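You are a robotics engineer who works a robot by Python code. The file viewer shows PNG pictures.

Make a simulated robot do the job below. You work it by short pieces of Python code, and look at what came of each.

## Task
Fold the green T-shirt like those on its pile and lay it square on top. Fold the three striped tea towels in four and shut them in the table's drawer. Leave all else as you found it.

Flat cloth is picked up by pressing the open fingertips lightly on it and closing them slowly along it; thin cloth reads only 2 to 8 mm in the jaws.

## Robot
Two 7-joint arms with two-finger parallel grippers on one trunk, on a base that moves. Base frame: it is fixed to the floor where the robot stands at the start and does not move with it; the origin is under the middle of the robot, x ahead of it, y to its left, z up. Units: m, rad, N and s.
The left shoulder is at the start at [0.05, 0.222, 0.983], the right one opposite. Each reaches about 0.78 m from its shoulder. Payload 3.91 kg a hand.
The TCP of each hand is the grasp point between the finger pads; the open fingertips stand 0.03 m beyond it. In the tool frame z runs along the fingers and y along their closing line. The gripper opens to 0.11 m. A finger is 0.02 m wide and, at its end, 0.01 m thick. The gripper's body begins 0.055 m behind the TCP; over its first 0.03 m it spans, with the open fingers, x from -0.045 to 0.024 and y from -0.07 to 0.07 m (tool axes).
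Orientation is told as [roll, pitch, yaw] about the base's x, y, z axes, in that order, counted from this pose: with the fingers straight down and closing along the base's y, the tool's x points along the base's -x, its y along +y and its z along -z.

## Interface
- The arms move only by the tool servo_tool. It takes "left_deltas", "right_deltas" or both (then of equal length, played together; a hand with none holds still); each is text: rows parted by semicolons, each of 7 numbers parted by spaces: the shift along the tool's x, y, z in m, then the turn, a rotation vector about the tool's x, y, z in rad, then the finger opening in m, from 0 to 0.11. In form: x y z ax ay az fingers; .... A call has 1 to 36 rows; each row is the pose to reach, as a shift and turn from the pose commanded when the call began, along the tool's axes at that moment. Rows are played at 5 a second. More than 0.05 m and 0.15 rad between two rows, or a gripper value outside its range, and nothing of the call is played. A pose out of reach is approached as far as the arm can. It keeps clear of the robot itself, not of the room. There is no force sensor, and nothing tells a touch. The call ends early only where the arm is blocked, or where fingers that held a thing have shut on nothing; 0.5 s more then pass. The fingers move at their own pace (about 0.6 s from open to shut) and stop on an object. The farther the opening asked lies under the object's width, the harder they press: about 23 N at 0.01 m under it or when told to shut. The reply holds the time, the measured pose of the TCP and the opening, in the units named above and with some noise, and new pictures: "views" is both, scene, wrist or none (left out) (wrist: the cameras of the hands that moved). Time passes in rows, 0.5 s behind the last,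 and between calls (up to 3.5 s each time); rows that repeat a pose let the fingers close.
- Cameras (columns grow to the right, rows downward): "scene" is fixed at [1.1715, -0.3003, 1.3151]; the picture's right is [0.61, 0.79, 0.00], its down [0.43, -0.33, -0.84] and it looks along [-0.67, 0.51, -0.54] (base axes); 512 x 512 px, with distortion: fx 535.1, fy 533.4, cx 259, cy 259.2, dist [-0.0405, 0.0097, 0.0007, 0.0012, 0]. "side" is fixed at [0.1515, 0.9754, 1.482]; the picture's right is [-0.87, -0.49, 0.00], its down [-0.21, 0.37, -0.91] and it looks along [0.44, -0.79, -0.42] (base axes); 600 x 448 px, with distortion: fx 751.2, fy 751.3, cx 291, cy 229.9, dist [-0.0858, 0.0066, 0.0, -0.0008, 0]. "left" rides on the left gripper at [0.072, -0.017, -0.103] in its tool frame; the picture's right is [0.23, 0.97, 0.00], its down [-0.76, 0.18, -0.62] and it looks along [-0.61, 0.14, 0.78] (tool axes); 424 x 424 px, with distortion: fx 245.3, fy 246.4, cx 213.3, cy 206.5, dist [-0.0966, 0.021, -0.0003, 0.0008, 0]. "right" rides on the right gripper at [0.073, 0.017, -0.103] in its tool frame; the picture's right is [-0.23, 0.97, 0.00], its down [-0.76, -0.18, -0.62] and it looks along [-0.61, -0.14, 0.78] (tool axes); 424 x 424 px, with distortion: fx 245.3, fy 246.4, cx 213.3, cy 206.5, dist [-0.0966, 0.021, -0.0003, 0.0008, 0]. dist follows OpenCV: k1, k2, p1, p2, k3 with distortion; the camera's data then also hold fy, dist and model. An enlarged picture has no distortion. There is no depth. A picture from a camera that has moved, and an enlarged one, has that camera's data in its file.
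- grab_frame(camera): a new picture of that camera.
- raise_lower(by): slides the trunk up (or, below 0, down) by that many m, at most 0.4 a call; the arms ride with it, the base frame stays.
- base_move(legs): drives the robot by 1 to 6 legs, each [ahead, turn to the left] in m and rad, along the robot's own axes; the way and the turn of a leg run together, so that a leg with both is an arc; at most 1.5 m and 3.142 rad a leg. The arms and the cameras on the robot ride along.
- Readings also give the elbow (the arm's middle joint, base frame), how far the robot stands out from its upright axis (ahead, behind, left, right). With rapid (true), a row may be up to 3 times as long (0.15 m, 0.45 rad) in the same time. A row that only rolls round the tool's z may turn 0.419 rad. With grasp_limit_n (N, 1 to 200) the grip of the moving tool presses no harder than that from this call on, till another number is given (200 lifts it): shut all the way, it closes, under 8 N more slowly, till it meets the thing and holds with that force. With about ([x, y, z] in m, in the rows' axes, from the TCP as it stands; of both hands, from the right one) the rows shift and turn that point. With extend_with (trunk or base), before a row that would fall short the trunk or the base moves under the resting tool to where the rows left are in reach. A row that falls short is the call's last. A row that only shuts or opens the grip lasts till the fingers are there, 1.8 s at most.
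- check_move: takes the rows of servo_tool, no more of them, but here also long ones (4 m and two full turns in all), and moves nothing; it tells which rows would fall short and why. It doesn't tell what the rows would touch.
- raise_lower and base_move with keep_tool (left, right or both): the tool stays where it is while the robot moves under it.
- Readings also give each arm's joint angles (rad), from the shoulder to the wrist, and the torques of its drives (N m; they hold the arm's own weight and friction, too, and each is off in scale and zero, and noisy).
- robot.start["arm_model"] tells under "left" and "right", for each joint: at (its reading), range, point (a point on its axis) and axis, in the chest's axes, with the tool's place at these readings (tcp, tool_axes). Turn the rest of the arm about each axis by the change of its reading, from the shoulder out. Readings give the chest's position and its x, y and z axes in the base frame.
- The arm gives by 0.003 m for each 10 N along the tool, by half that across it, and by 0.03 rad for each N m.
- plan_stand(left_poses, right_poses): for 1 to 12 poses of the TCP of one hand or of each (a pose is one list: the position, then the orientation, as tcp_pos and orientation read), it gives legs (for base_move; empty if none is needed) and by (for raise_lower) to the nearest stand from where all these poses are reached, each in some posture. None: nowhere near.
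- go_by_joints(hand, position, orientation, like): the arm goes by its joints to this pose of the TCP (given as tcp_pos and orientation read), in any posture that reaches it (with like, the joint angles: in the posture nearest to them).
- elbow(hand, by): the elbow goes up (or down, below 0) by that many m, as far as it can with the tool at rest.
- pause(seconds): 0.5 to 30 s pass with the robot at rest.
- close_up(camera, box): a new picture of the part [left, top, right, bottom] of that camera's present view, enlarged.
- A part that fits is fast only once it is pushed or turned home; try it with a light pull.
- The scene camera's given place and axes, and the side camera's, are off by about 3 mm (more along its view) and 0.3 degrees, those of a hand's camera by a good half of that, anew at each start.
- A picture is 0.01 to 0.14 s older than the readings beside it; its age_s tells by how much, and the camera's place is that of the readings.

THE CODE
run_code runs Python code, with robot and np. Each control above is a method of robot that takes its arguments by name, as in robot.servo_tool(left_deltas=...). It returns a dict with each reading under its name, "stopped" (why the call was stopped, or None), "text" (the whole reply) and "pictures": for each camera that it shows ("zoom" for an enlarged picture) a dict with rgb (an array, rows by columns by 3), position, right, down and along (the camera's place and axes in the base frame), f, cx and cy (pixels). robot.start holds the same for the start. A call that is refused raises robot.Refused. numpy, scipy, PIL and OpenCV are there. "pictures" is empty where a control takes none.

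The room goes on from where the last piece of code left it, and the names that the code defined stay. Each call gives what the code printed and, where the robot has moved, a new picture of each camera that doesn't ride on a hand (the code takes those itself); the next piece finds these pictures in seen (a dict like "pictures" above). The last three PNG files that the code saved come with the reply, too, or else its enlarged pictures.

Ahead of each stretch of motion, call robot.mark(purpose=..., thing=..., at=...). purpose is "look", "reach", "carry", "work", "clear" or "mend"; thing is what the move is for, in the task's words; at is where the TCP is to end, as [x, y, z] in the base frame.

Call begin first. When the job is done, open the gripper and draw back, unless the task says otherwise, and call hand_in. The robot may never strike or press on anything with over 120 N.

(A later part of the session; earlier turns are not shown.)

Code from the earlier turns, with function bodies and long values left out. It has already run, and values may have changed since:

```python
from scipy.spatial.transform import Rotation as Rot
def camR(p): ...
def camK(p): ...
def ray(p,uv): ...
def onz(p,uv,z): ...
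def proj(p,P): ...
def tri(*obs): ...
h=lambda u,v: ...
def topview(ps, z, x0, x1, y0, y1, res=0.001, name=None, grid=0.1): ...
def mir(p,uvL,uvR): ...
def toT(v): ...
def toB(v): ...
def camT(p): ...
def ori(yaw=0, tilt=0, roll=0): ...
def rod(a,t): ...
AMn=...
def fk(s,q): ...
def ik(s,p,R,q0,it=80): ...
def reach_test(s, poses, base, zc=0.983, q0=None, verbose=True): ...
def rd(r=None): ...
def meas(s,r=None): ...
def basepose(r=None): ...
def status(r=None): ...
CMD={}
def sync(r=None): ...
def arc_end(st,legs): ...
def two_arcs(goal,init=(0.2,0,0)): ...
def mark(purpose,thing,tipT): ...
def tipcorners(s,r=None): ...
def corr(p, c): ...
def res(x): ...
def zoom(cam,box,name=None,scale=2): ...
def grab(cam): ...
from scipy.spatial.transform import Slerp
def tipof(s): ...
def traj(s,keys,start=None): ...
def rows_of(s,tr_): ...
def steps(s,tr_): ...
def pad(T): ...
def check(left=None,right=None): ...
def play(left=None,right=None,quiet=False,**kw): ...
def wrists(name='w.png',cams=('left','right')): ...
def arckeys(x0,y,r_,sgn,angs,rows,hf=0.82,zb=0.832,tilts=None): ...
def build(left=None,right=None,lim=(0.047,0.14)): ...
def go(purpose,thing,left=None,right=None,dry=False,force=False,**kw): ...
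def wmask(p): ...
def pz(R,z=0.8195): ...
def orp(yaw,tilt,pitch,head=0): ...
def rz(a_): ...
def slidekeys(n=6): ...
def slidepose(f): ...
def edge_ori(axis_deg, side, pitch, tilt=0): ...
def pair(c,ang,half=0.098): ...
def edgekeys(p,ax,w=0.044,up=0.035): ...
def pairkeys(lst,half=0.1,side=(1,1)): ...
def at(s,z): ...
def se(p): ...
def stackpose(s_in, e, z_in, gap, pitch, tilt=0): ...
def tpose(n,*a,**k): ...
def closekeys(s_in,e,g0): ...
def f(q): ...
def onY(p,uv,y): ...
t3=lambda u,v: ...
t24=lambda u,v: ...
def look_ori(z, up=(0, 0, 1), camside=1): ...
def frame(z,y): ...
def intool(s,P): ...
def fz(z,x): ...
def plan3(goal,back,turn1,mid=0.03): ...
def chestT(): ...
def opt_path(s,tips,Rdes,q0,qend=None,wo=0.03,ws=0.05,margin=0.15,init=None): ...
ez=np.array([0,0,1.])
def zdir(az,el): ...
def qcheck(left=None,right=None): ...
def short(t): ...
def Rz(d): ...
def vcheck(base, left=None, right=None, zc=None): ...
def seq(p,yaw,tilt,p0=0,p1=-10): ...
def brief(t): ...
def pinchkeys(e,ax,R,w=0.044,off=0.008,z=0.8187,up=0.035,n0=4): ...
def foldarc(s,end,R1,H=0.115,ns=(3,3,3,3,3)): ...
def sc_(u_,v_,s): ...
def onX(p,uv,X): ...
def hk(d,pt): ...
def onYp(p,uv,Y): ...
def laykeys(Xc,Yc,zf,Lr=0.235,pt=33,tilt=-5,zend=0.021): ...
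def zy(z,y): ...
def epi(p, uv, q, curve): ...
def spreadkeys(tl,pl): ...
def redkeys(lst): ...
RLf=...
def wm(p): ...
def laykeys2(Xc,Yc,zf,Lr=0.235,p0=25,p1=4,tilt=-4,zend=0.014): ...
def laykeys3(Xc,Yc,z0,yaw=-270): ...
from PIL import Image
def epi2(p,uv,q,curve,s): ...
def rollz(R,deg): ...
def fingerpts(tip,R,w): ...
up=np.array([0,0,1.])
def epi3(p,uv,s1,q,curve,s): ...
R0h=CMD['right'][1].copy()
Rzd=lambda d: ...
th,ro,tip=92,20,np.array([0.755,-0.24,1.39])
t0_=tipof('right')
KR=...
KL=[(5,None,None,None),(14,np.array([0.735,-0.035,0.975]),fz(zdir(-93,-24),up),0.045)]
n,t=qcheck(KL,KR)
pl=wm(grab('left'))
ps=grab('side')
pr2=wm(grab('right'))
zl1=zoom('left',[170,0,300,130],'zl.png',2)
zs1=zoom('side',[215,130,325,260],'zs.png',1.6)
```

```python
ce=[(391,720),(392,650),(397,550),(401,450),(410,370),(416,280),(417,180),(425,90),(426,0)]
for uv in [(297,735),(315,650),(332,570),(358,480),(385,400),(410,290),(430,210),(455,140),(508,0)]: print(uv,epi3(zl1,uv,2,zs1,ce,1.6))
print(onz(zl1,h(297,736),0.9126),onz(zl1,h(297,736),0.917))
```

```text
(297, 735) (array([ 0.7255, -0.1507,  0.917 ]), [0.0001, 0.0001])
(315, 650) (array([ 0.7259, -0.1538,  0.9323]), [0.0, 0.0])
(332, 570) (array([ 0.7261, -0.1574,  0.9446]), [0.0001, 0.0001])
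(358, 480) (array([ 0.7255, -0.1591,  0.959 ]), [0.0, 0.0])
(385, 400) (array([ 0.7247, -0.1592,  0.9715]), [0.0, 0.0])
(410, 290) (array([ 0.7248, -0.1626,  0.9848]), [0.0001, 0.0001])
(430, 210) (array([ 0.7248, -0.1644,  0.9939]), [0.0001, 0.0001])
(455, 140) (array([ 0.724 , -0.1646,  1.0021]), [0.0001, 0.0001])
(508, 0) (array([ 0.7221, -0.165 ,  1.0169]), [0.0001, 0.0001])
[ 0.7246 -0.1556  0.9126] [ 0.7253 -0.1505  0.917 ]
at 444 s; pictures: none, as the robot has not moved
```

```python
Ps=[]
for i in range(3):
    z_=zoom('left',[200,70,260,130]);im=z_['rgb'].astype(float)
    m=(im[...,2]>im[...,0]+15)&(im[...,0]<170);ys,xs=np.nonzero(m);k=ys.argmax();Ps.append(onz(z_,(xs[k],ys[k]),0.915))
print(np.round(Ps,4))
Bc=np.mean(Ps,0)
if abs(Bc[0]-0.72)<0.015 and abs(Bc[1]+0.155)<0.015:
    Rl=fz(zdir(-95,-24),up);g=Bc+zdir(-95,0)*0.027;g[2]=0.9155
    KL=[(4,g-Rl[:,2]*0.055,Rl,0.048),(4,g,None,0.044),(1,None,None,0.0),(1,None,None,0.0)]
    r=go('reach','blue striped tea towel',KL,None)
    pl=wm(grab('left'));Image.fromarray(pl['rgb']).resize((848,848),Image.LANCZOS).save('a.png')
```

```text
[[ 0.7251 -0.1528  0.915 ]
 [ 0.7251 -0.1528  0.915 ]
 [ 0.7251 -0.1528  0.915 ]]
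rows 10 {'left': array([0.034, 0.01 ])}
every row is in reach
left tip [ 0.7228 -0.1802  0.9158] yaw/tilt/roll [ 85.2 -66.2   0.3] w 0.0018 q [ 1.39  1.03 -1.83  1.87 -0.44  0.69 -1.64] elb [0.56 0.22 1.11]
right tip [ 0.7549 -0.2402  1.3903] yaw/tilt/roll [25.   9.4 58.7] w 0.0034 q [ 2.01  0.1  -0.69  0.65 -0.99  1.9  -2.49] elb [ 0.64 -0.49  1.29]
t 446.4 base [ 0.3338 -0.2423 -1.3844] chest z 1.1464 stopped: None
lag {'left': array([ 0.0001, -0.0005,  0.0002])}
at 447 s; pictures: scene, side, a.png
```

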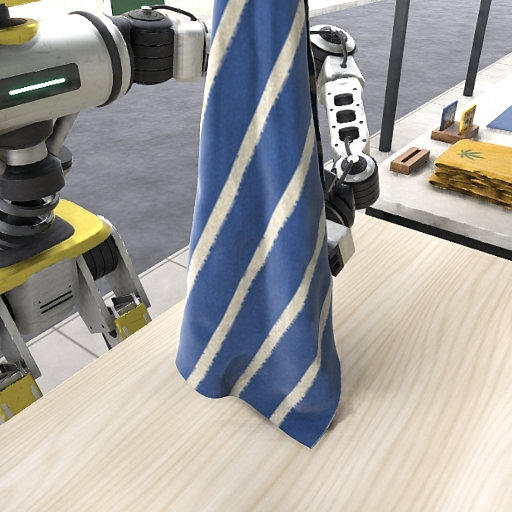

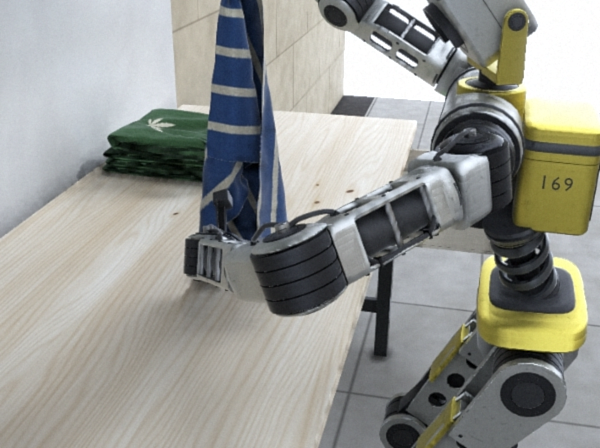

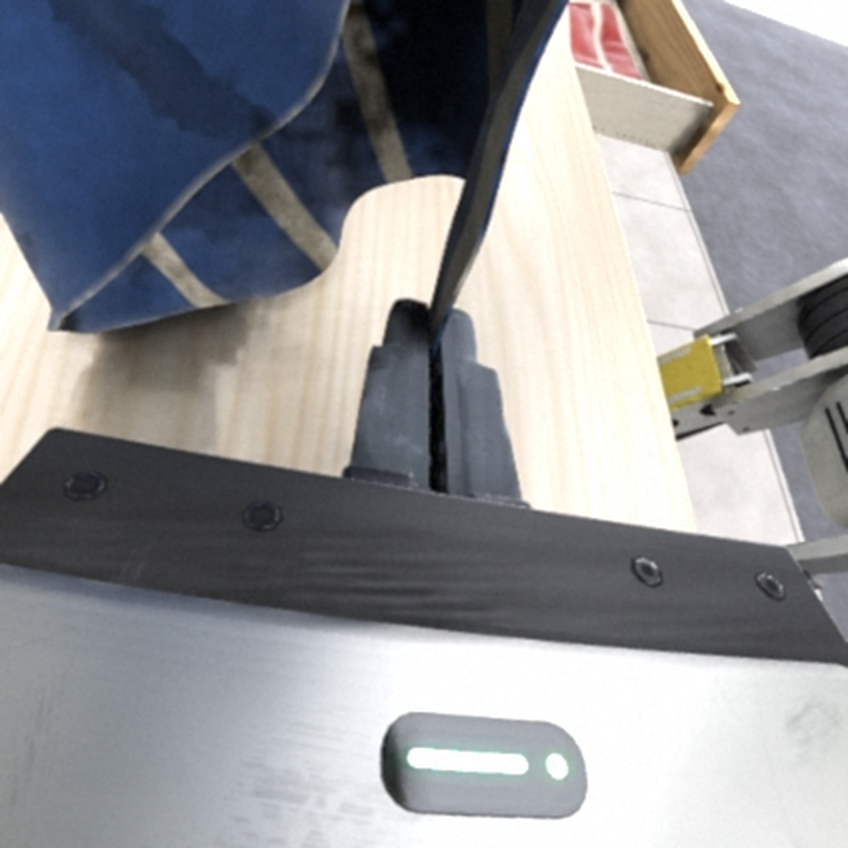

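```python
print(RLf)
slp=lambda A,B,f:Slerp([0,1],Rot.from_matrix([A,B]))(f).as_matrix()
RLs=orp(90,0,30);RRs=orp(-90,-56,38)
RL0=CMD['left'][1];RR0=CMD['right'][1]
KL=[(5,np.array([0.755,-0.105,0.99]),slp(RL0,RLs,0.3),None),(5,np.array([0.795,0.02,1.115]),slp(RL0,RLs,0.68),None),(6,np.array([0.83,0.10,1.225]),RLs,None)]
KR=[(5,np.array([0.775,-0.275,1.38]),slp(RR0,RRs,0.3),None),(5,np.array([0.805,-0.335,1.31]),slp(RR0,RRs,0.68),None),(6,np.array([0.83,-0.364,1.24]),RRs,None)]
T=build(KL,KR);print(np.round([np.linalg.norm(a[0]-b[0]) for a,b in zip(T['left'],T['right'])],3))
r=go('work','blue striped tea towel',KL,KR)
if r:
    pc=grab('scene');ps=grab('side')
    Image.fromarray(pc['rgb']).resize((1024,1024),Image.LANCZOS).save('scene.png')
    Image.fromarray(ps['rgb']).resize((1200,896),Image.LANCZOS).save('side.png');wrists()
```

```text
[array([[-0.3988, -0.8825,  0.2494],
       [-0.6009,  0.046 , -0.798 ],
       [ 0.6927, -0.4681, -0.5486]]), array([[-0.798 , -0.5685,  0.2003],
       [-0.5029,  0.4449, -0.741 ],
       [ 0.3322, -0.692 , -0.6409]]), array([[-0.9698, -0.2302,  0.0805],
       [-0.2217,  0.6946, -0.6844],
       [ 0.1016, -0.6816, -0.7247]])]
[0.475 0.464 0.451 0.437 0.426 0.414 0.404 0.398 0.4   0.405 0.412 0.422 0.435 0.449 0.46  0.464]
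rows 16 {'left': array([0.039, 0.1  ]), 'right': array([0.023, 0.117])}
every row is in reach
left tip [0.8301 0.0991 1.2247] yaw/tilt/roll [ 89.8  -0.2 -30. ] w 0.0018 q [ 2.49  1.05 -1.89  1.57 -1.38  1.6  -1.06] elb [0.5  0.22 1.27]
right tip [ 0.83   -0.3641  1.2404] yaw/tilt/roll [-47.6 -40.8  54.2] w 0.0034 q [ 1.51  0.83 -0.8   1.63 -1.18  1.25 -1.08] elb [ 0.58 -0.68  1.15]
t 450.2 base [ 0.3338 -0.2423 -1.3844] chest z 1.1459 stopped: None
lag {'left': array([ 0.0001, -0.0007, -0.0003]), 'right': array([ 0.0001, -0.0001,  0.0005])}
at 453 s; pictures: scene, side, scene.png, side.png, w.png
```

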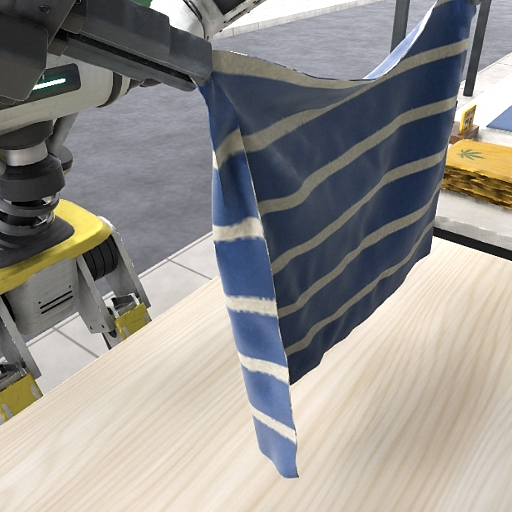

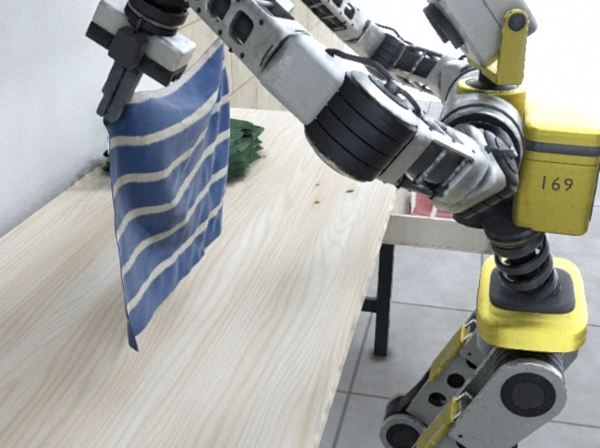

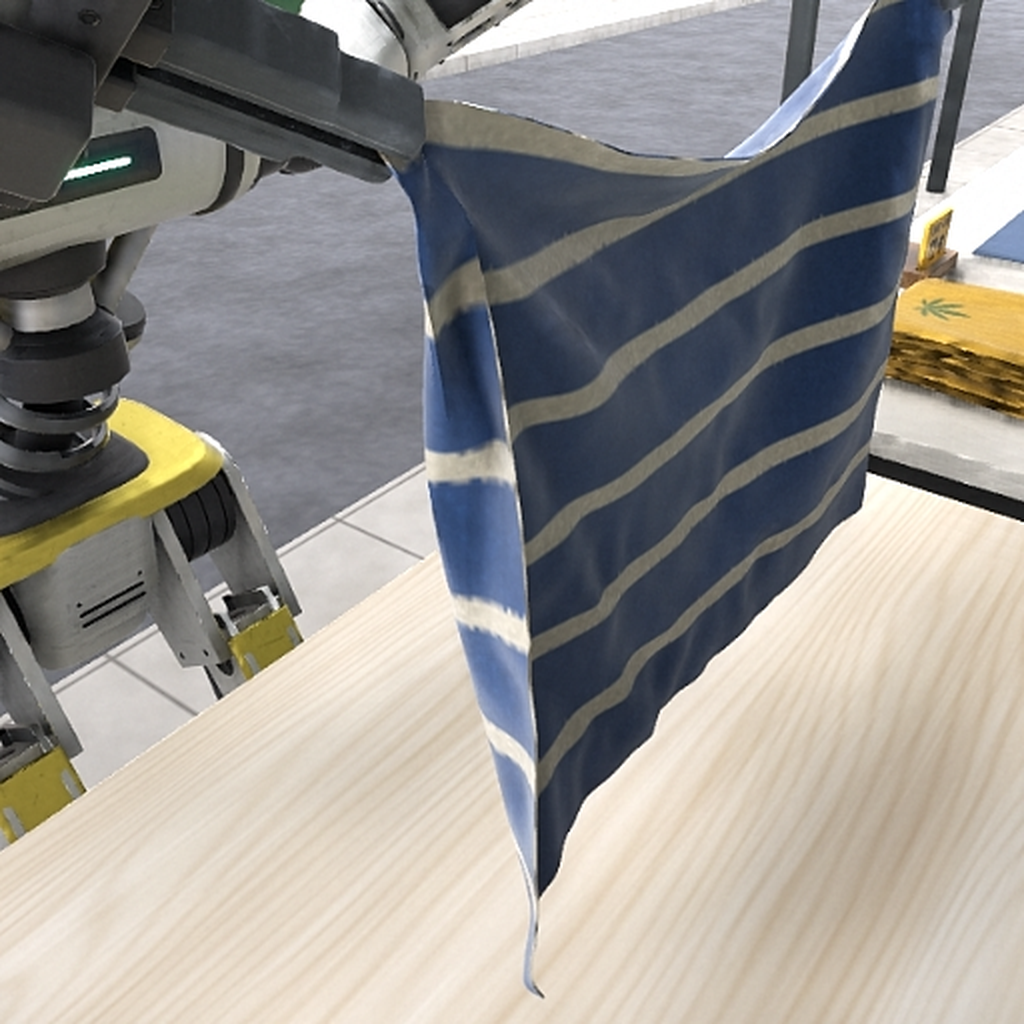

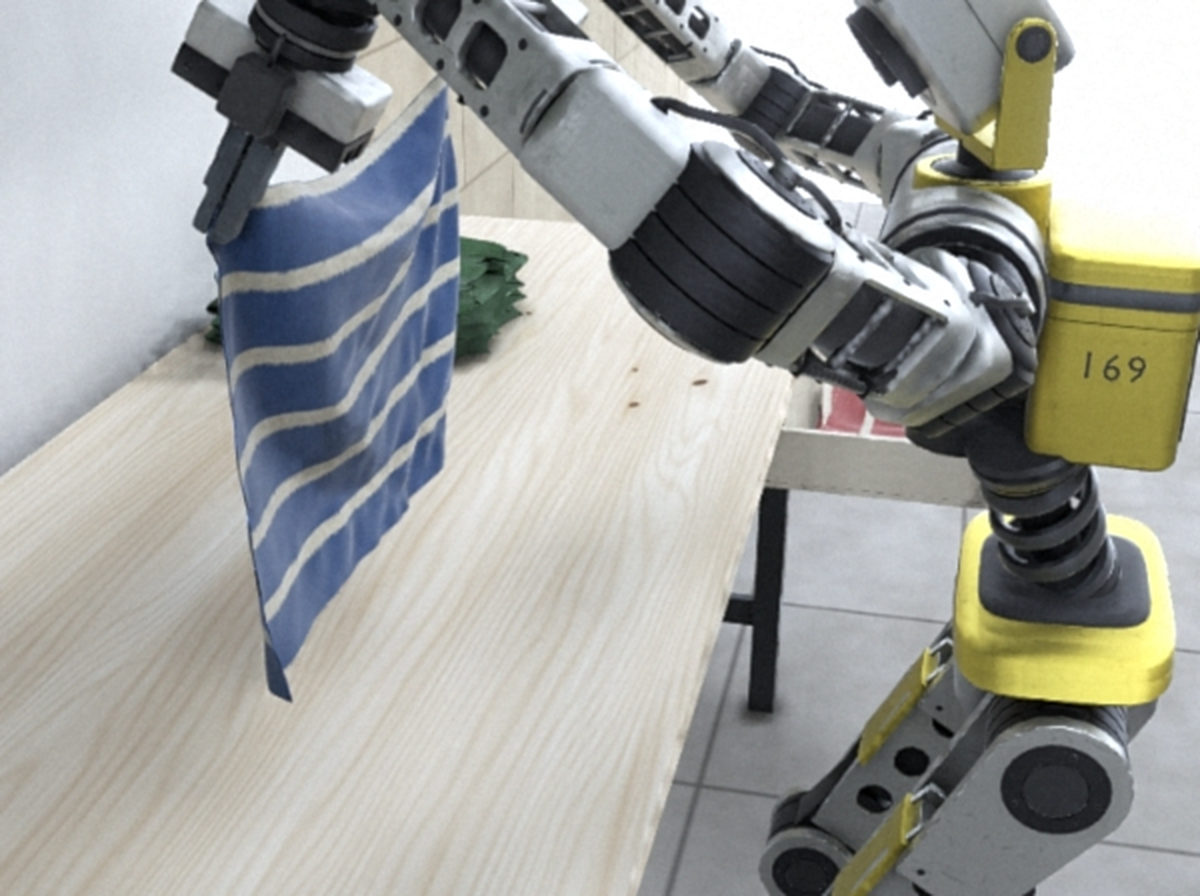

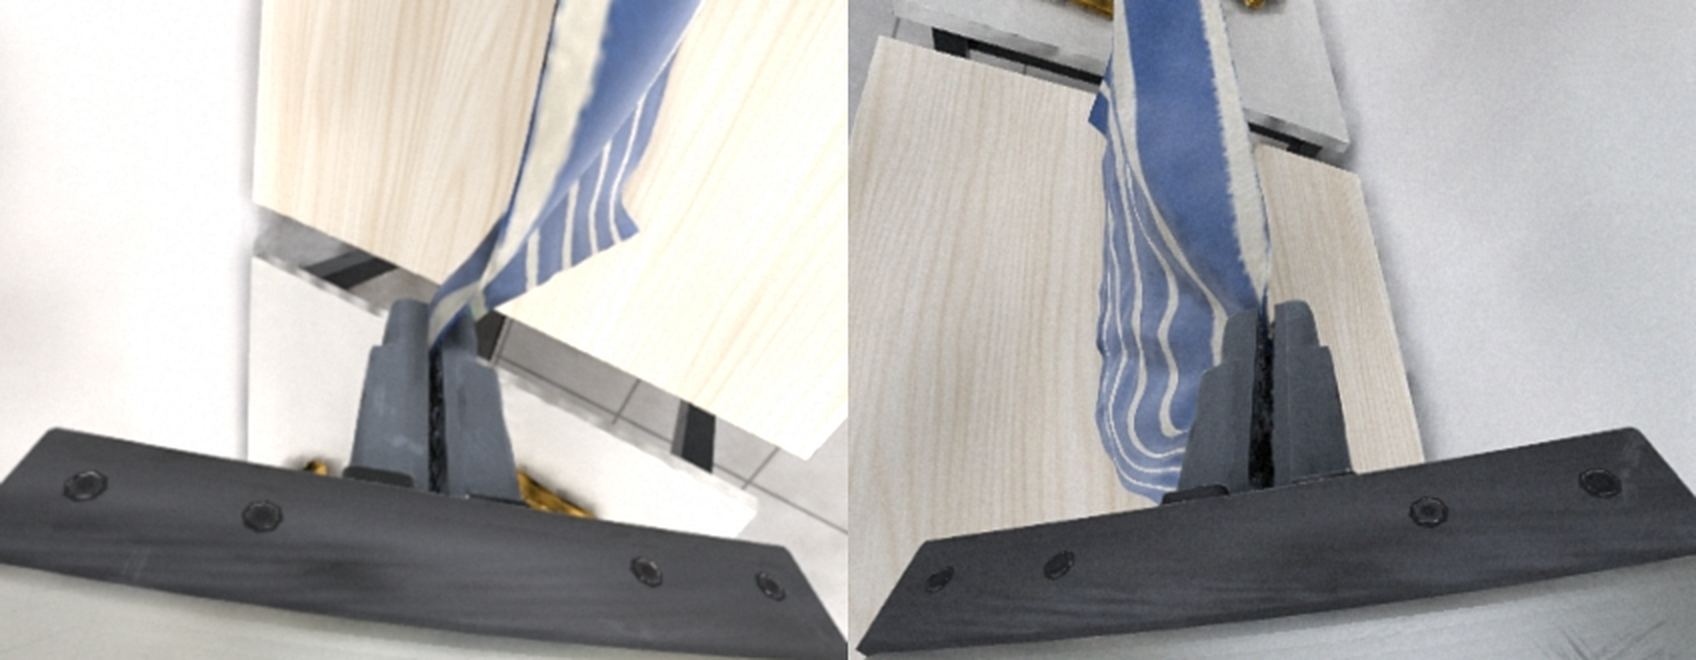

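```python
pc=grab('scene');ps=grab('side');pl,pr2=wrists()
Image.fromarray(pc['rgb']).resize((1024,1024),Image.LANCZOS).save('scene.png')
Image.fromarray(ps['rgb']).resize((1200,896),Image.LANCZOS).save('side.png')
```

```text
at 453 s; pictures: w.png, scene.png, side.png
```

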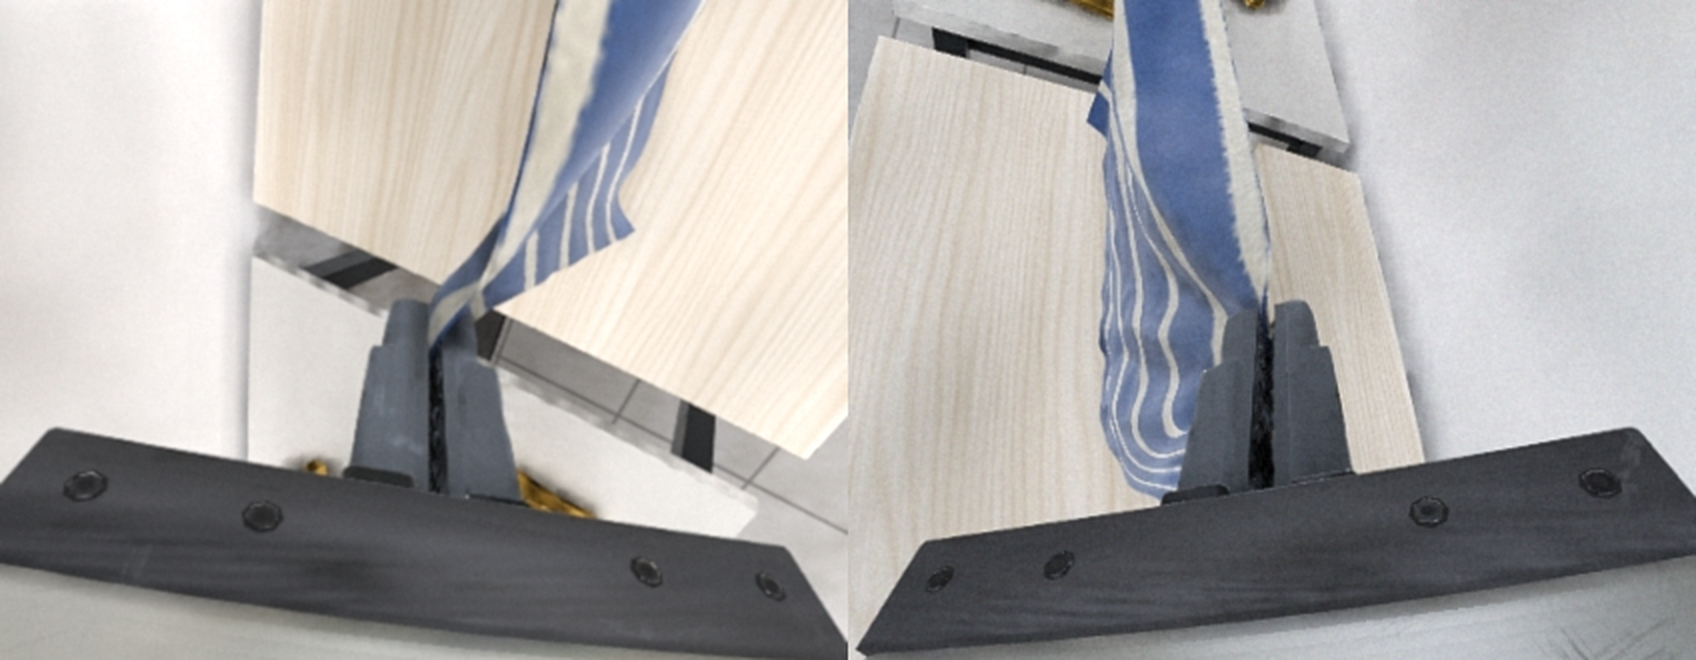

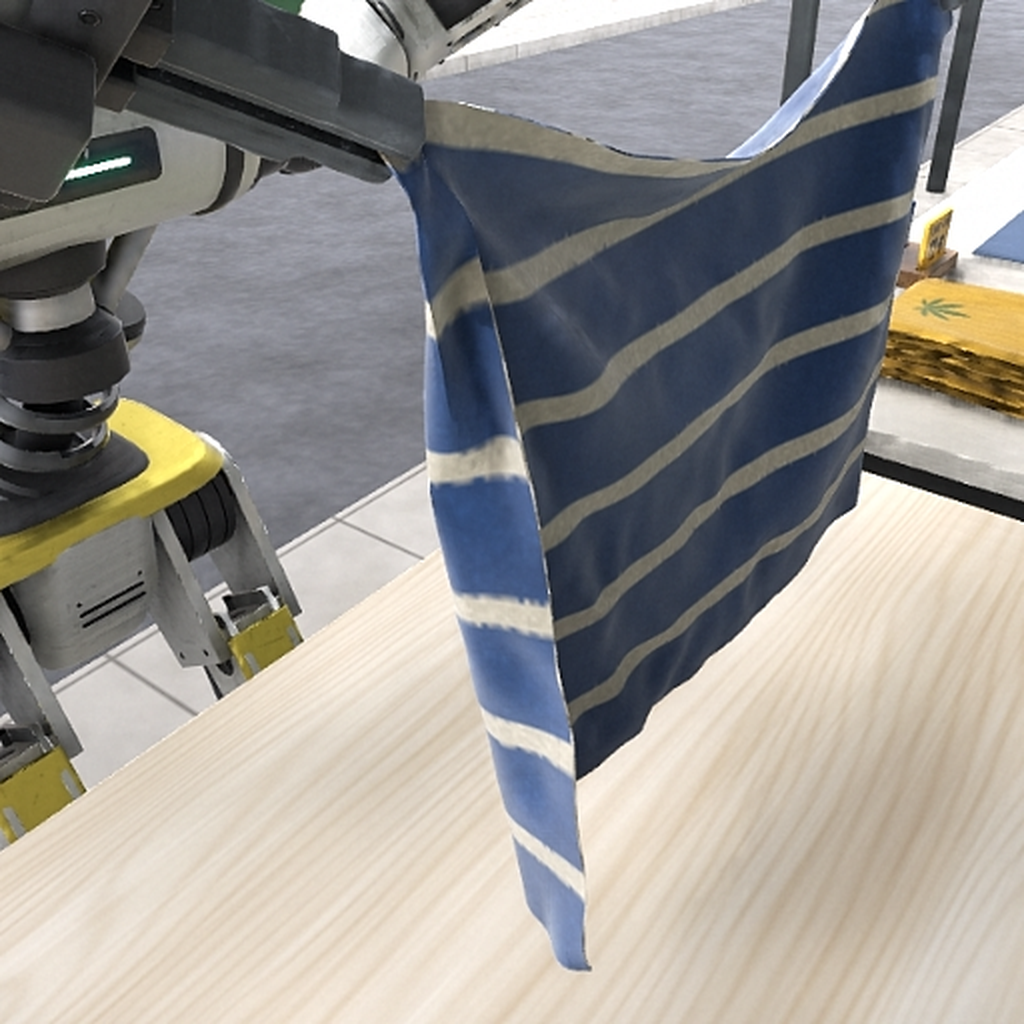

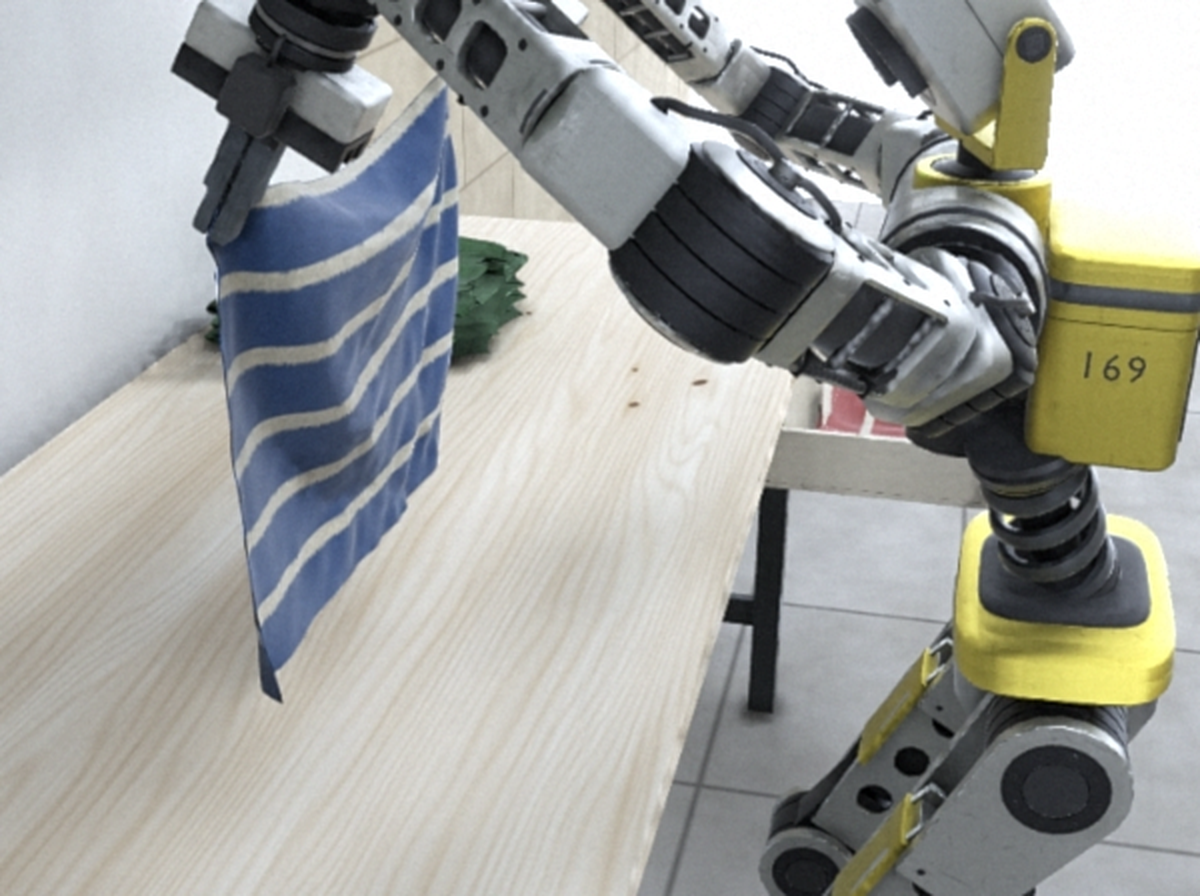

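```python
print('L corner',tri((ps,h(282,703)),(pl,h(634,231)),(pr2,h(1089-848,121))))
hs=[(278,670),(300,648),(330,592),(380,545),(405,512),(412,490),(436,468)]
for uv in [(856,510),(830,528),(808,562),(740,632),(690,680),(650,708),(640,735),(580,778)]: print(uv,epi(pc,uv,ps,hs))
for uv in [(528,908),(548,932),(562,965),(590,970)]: print('flange',np.round(onz(pc,h(*uv),0.895),3))
ts=[(255,205),(275,185),(315,180),(360,160),(410,120),(443,85)]
for uv in [(430,101),(520,120),(620,153),(740,160),(800,125),(870,10)]: print('top',uv,epi(pc,uv,ps,ts))
```

```text
L corner (array([0.8117, 0.1115, 0.8941]), [0.0005, 0.0014, 0.0018])
(856, 510) (array([0.8371, 0.0738, 0.8938]), [0.0055, 0.0055])
(830, 528) (array([0.8338, 0.0513, 0.8884]), [0.0, 0.0])
(808, 562) (array([0.8373, 0.0073, 0.8847]), [0.0001, 0.0001])
(740, 632) (array([ 0.8372, -0.0935,  0.8874]), [0.0002, 0.0002])
(690, 680) (array([ 0.8336, -0.1503,  0.8856]), [0.0001, 0.0001])
(650, 708) (array([ 0.8303, -0.1911,  0.8915]), [0.0, 0.0])
(640, 735) (array([ 0.8354, -0.2095,  0.8877]), [0.0001, 0.0001])
(580, 778) (array([ 0.8309, -0.2624,  0.8954]), [0.0001, 0.0001])
flange [ 0.858 -0.343  0.895]
flange [ 0.873 -0.348  0.895]
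flange [ 0.887 -0.358  0.895]
flange [ 0.898 -0.353  0.895]
top (430, 101) (array([ 0.8243, -0.3378,  1.2379]), [0.0098, 0.0098])
top (520, 120) (array([ 0.8235, -0.3033,  1.2333]), [0.0002, 0.0002])
top (620, 153) (array([ 0.8353, -0.259 ,  1.2154]), [0.0001, 0.0001])
top (740, 160) (array([ 0.8488, -0.1882,  1.2006]), [0.0002, 0.0002])
top (800, 125) (array([ 0.8481, -0.1311,  1.2044]), [0.0, 0.0])
top (870, 10) (array([0.8166, 0.0156, 1.2344]), [0.0001, 0.0001])
at 453 s; pictures: none, as the robot has not moved
```

```python
YL,YR=0.103,-0.369
def bk(lst):
    KL=[];KR=[]
    for n,X,z,pl_,(tr_,pr_a) in lst:
        KL.append((n,np.array([X,YL,z]),orp(90,0,pl_),None));KR.append((n,np.array([X,YR,z+0.013]),orp(-90,tr_,pr_a),None))
    return KL,KR
KL,KR=bk([(5,0.69,1.19,18,(-46,26)),(4,0.625,1.15,10,(-40,18)),(2,0.65,1.13,10,(-40,18)),(5,0.76,1.122,16,(-44,24)),(3,0.825,1.07,20,(-46,28)),(4,0.89,0.985,24,(-48,30))])
print(qcheck(KL,KR))
T=build(KL,KR)
for s in ('left','right'):
    q=np.array(rd()[s+' joint angles'] if s+' joint angles' in rd() else AMn[s]['at'])
print([k for k in rd().keys()])
```

```text
(23, 'every row is in reach')
['stopped', 'text', 'time', 'left_tcp_pos', 'left_orientation', 'left_width', 'left_joint angles', 'left_joint torques', 'left_elbow', 'right_tcp_pos', 'right_orientation', 'right_width', 'right_joint angles', 'right_joint torques', 'right_elbow', "left joints allow a turn about the tool's z of", "right joints allow a turn about the tool's z of", 'trunk travel left (down, up)', 'robot x, y, heading', 'stands out', 'chest position', 'chest axes', 'pictures']
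at 453 s; pictures: scene, side
```

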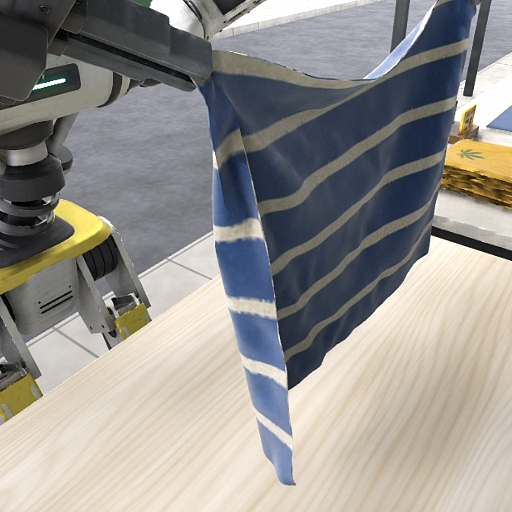

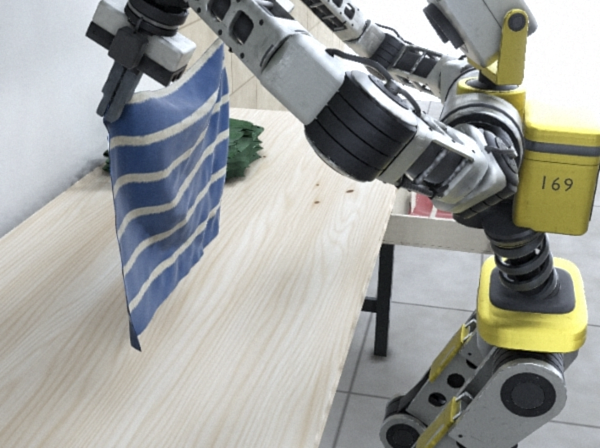

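```python
r=go('work','blue striped tea towel',KL[:4],KR[:4])
pc=grab('scene');ps=grab('side')
Image.fromarray(pc['rgb']).resize((1024,1024),Image.LANCZOS).save('scene.png')
pl,pr2=wrists()
```

```text
rows 16 {'left': array([0.036, 0.048]), 'right': array([0.037, 0.063])}
every row is in reach
left tip [0.7602 0.1027 1.1212] yaw/tilt/roll [ 89.9  -0.  -15.7] w 0.0018 q [ 2.5   1.23 -2.03  1.85 -1.33  1.68 -0.96] elb [0.47 0.25 1.23]
right tip [ 0.7607 -0.3696  1.1351] yaw/tilt/roll [-68.2 -39.2  31.9] w 0.0034 q [ 1.45  1.03 -0.93  2.   -1.23  1.24 -0.76] elb [ 0.54 -0.72  1.14]
t 456.8 base [ 0.3338 -0.2423 -1.3844] chest z 1.144 stopped: None
lag {'left': array([ 0.0004, -0.0003, -0.0007]), 'right': array([ 0.0007, -0.0006,  0.0001])}
at 458 s; pictures: scene, side, scene.png, w.png
```

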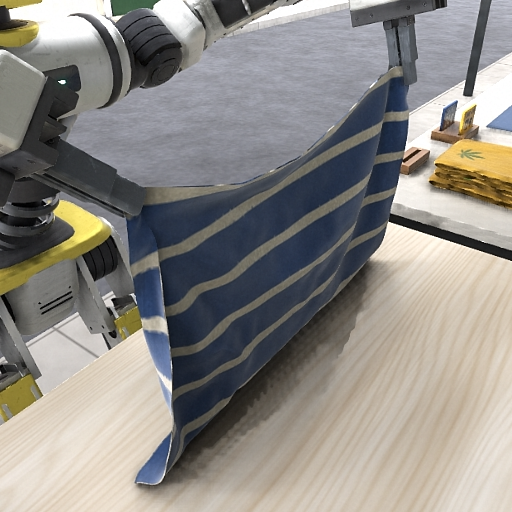

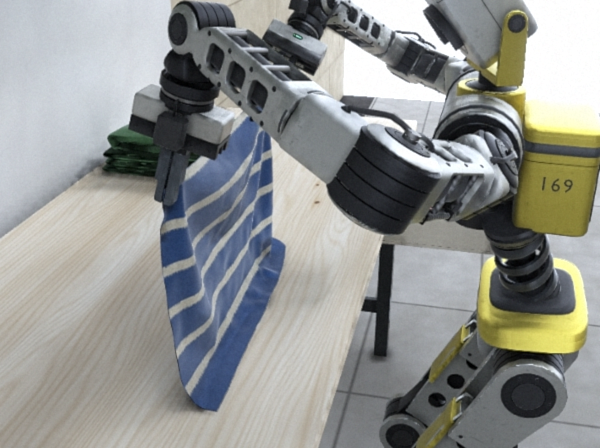

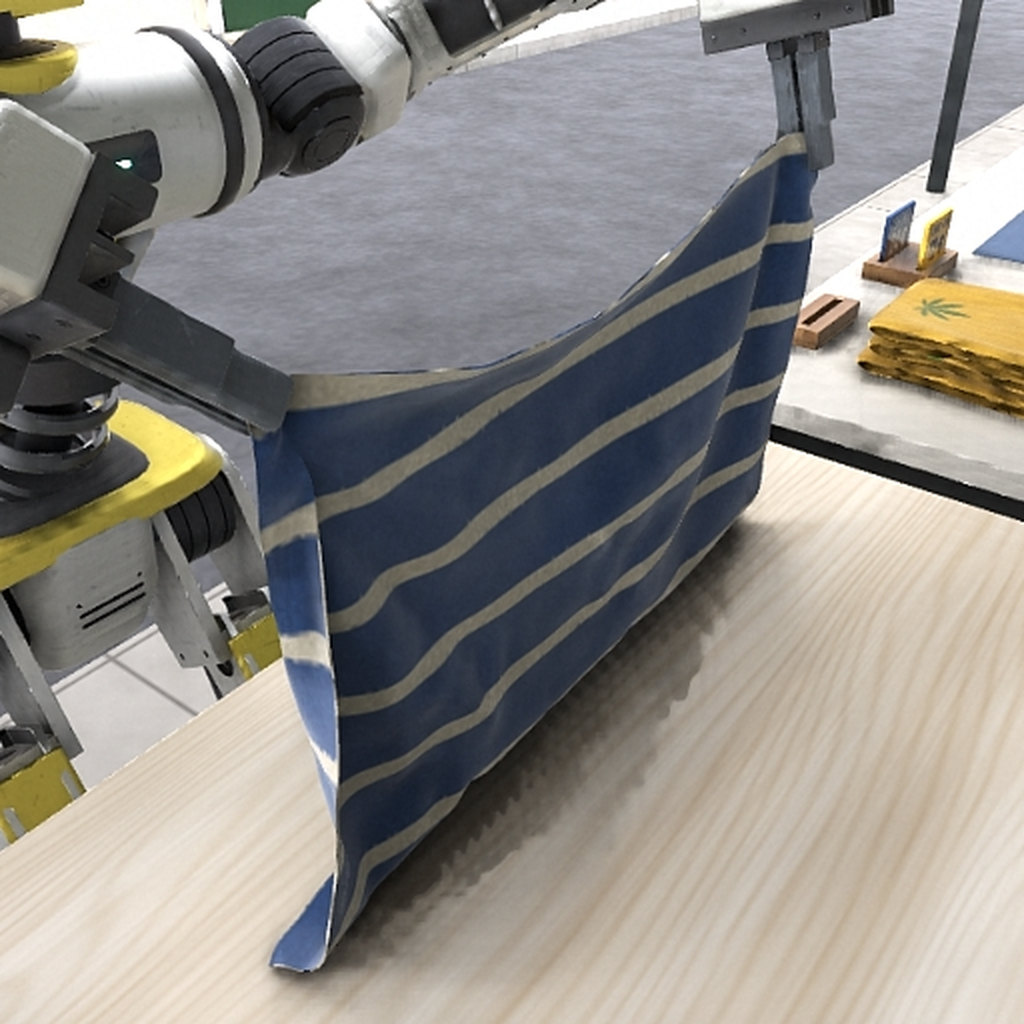

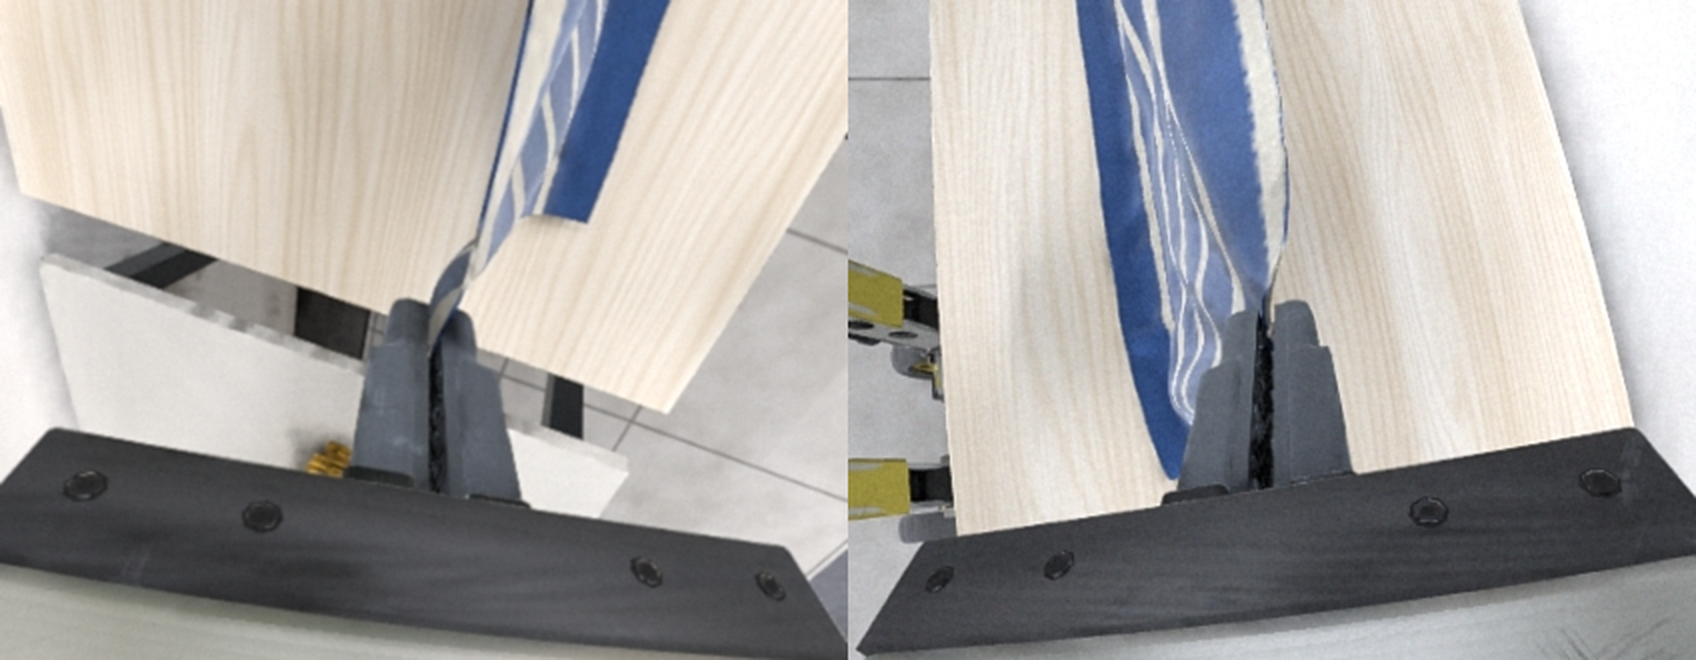

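```python
print(onz(pl,h(588,223),0.821),onz(pc,h(270,964),0.823),onz(pr2,h(1100-848,180),0.821),onz(pr2,h(1135-848,380),0.821))
KL,KR=bk([(3,0.835,1.075,20,(-46,28)),(5,0.905,0.985,24,(-48,30))])
r=go('work','blue striped tea towel',KL,KR)
pc=grab('scene');ps=grab('side')
Image.fromarray(pc['rgb']).resize((1024,1024),Image.LANCZOS).save('scene.png')
Image.fromarray(ps['rgb']).resize((1200,896),Image.LANCZOS).save('side.png')
pl,pr2=wrists()
```

```text
[0.6993 0.1202 0.821 ] [ 0.7401 -0.4083  0.823 ] [ 0.7081 -0.1106  0.821 ] [ 0.7196 -0.3122  0.821 ]
rows 8 {'left': array([0.037, 0.026]), 'right': array([0.037, 0.03 ])}
every row is in reach
left tip [0.9051 0.1028 0.9844] yaw/tilt/roll [ 89.9   0.1 -23.8] w 0.0018 q [ 2.08  1.   -2.16  1.55 -1.52  1.07 -1.02] elb [0.55 0.22 1.22]
right tip [ 0.9054 -0.3694  0.9978] yaw/tilt/roll [-60.6 -40.2  40.9] w 0.0034 q [ 1.16  0.77 -1.01  1.48 -1.32  1.01 -1.36] elb [ 0.58 -0.67  1.07]
t 460.3 base [ 0.3338 -0.2423 -1.3844] chest z 1.1456 stopped: None
lag {'left': array([ 0.0002, -0.0003, -0.0005]), 'right': array([ 0.0005, -0.0005, -0.0003])}
at 461 s; pictures: scene, side, scene.png, side.png, w.png
```

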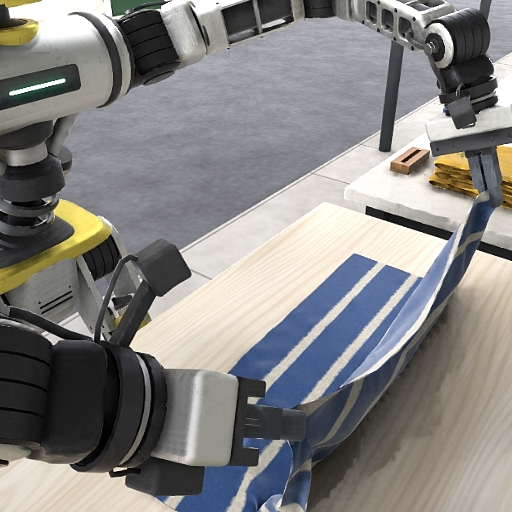

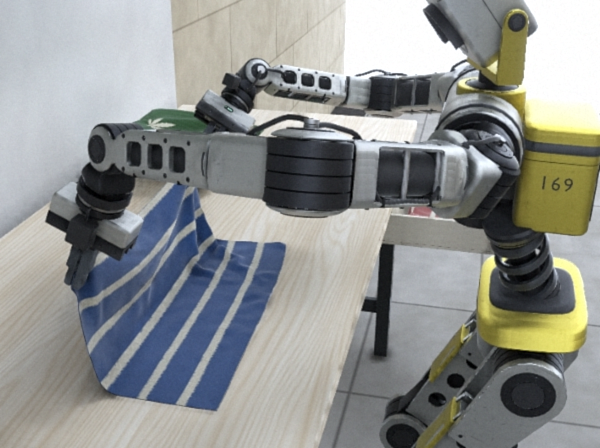

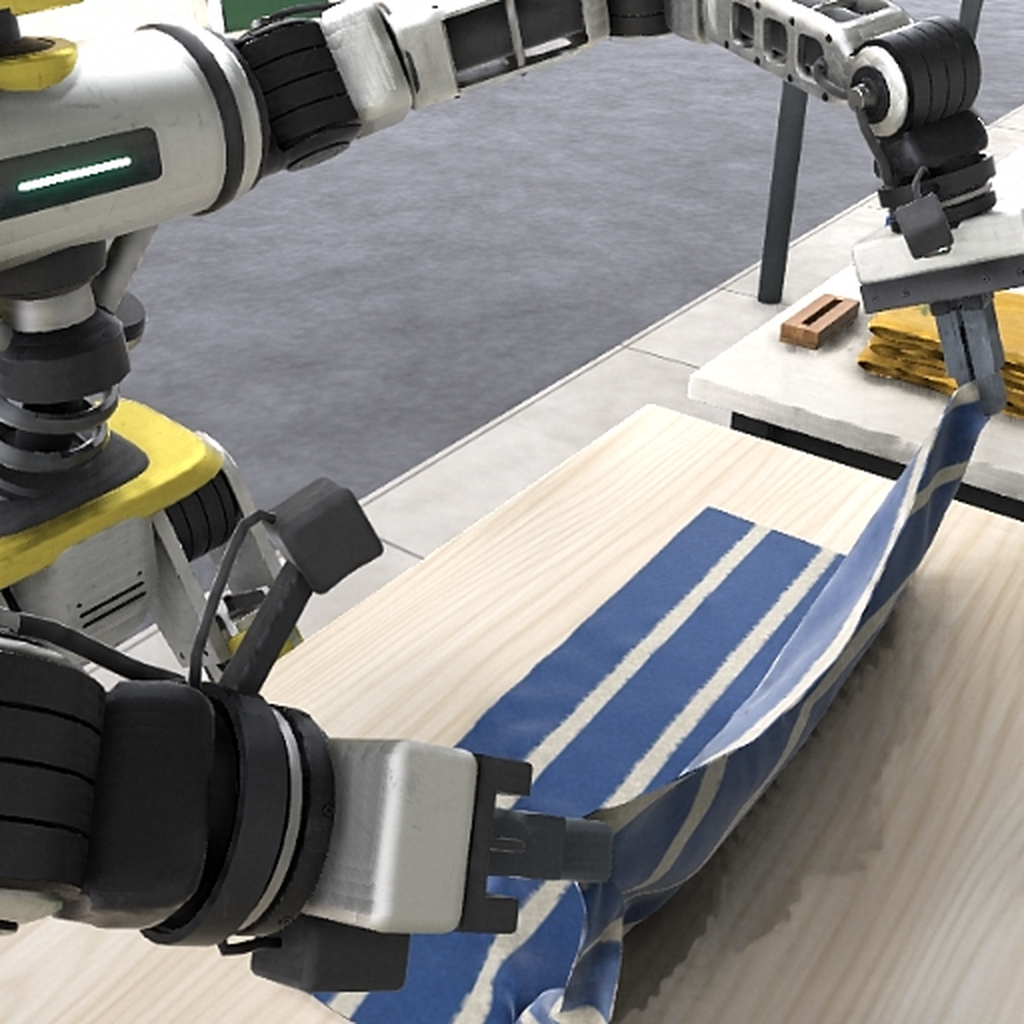

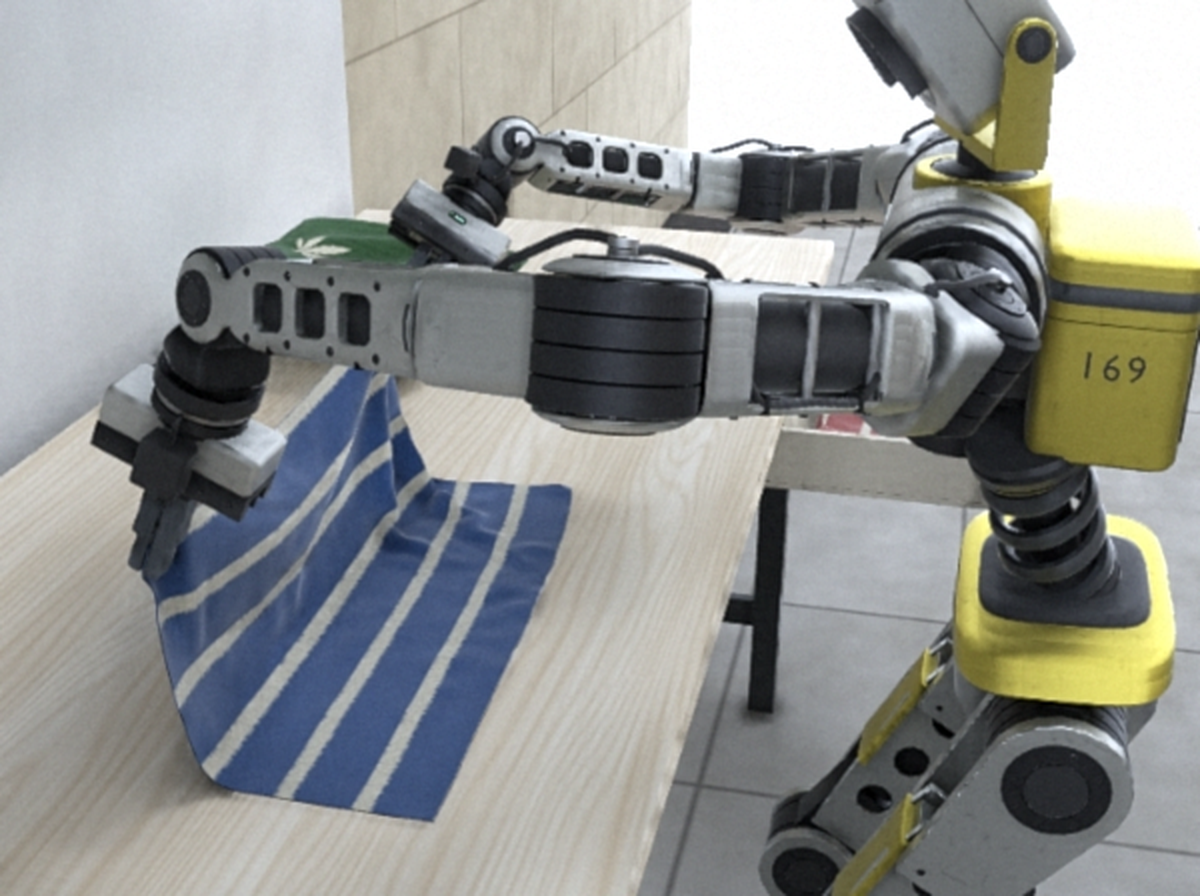

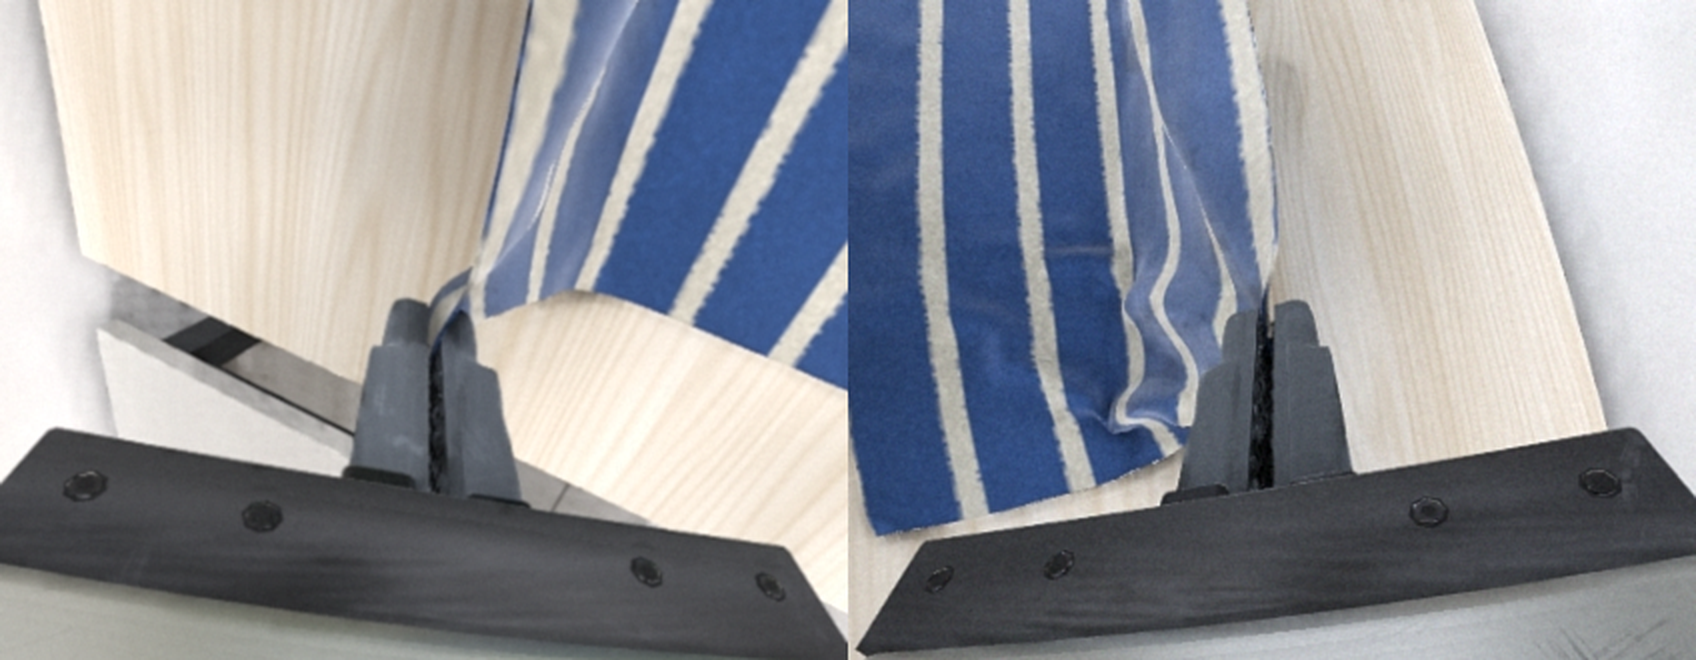

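```python
print('L',onz(pc,h(707,507),0.821),onz(ps,h(433,822),0.821))
print('R',onz(ps,h(572,488),0.821),onz(pr2,h(876-848,535),0.821))
for uv in [(470,735),(525,680),(600,605)]: print(np.round(onz(pc,h(*uv),0.821),4))
for uv in [(541,595),(558,550),(490,700)]: print(np.round(onz(ps,h(*uv),0.821),4))
print('left edge',onz(pc,h(845,553),0.821),onz(ps,h(275,797),0.821),'right edge',onz(ps,h(455,482),0.821),onz(pr2,h(1090-848,488),0.821))
topview([ps,wm(pr2)],0.821,0.62,0.98,-0.48,0.18,res=0.0006,name='tv.png',grid=0.05);
```

```text
L [0.7019 0.1209 0.821 ] [0.7012 0.122  0.821 ]
R [ 0.7364 -0.4074  0.821 ] [ 0.7361 -0.4066  0.821 ]
[ 0.7149 -0.2153  0.821 ]
[ 0.7112 -0.1514  0.821 ]
[ 0.7053 -0.0499  0.821 ]
[ 0.7106 -0.1954  0.821 ]
[ 0.7171 -0.2785  0.821 ]
[ 0.7065 -0.0299  0.821 ]
left edge [0.8249 0.1266 0.821 ] [0.8186 0.1231 0.821 ] right edge [ 0.8545 -0.393   0.821 ] [ 0.8483 -0.3945  0.821 ]
at 461 s; pictures: tv.png
```

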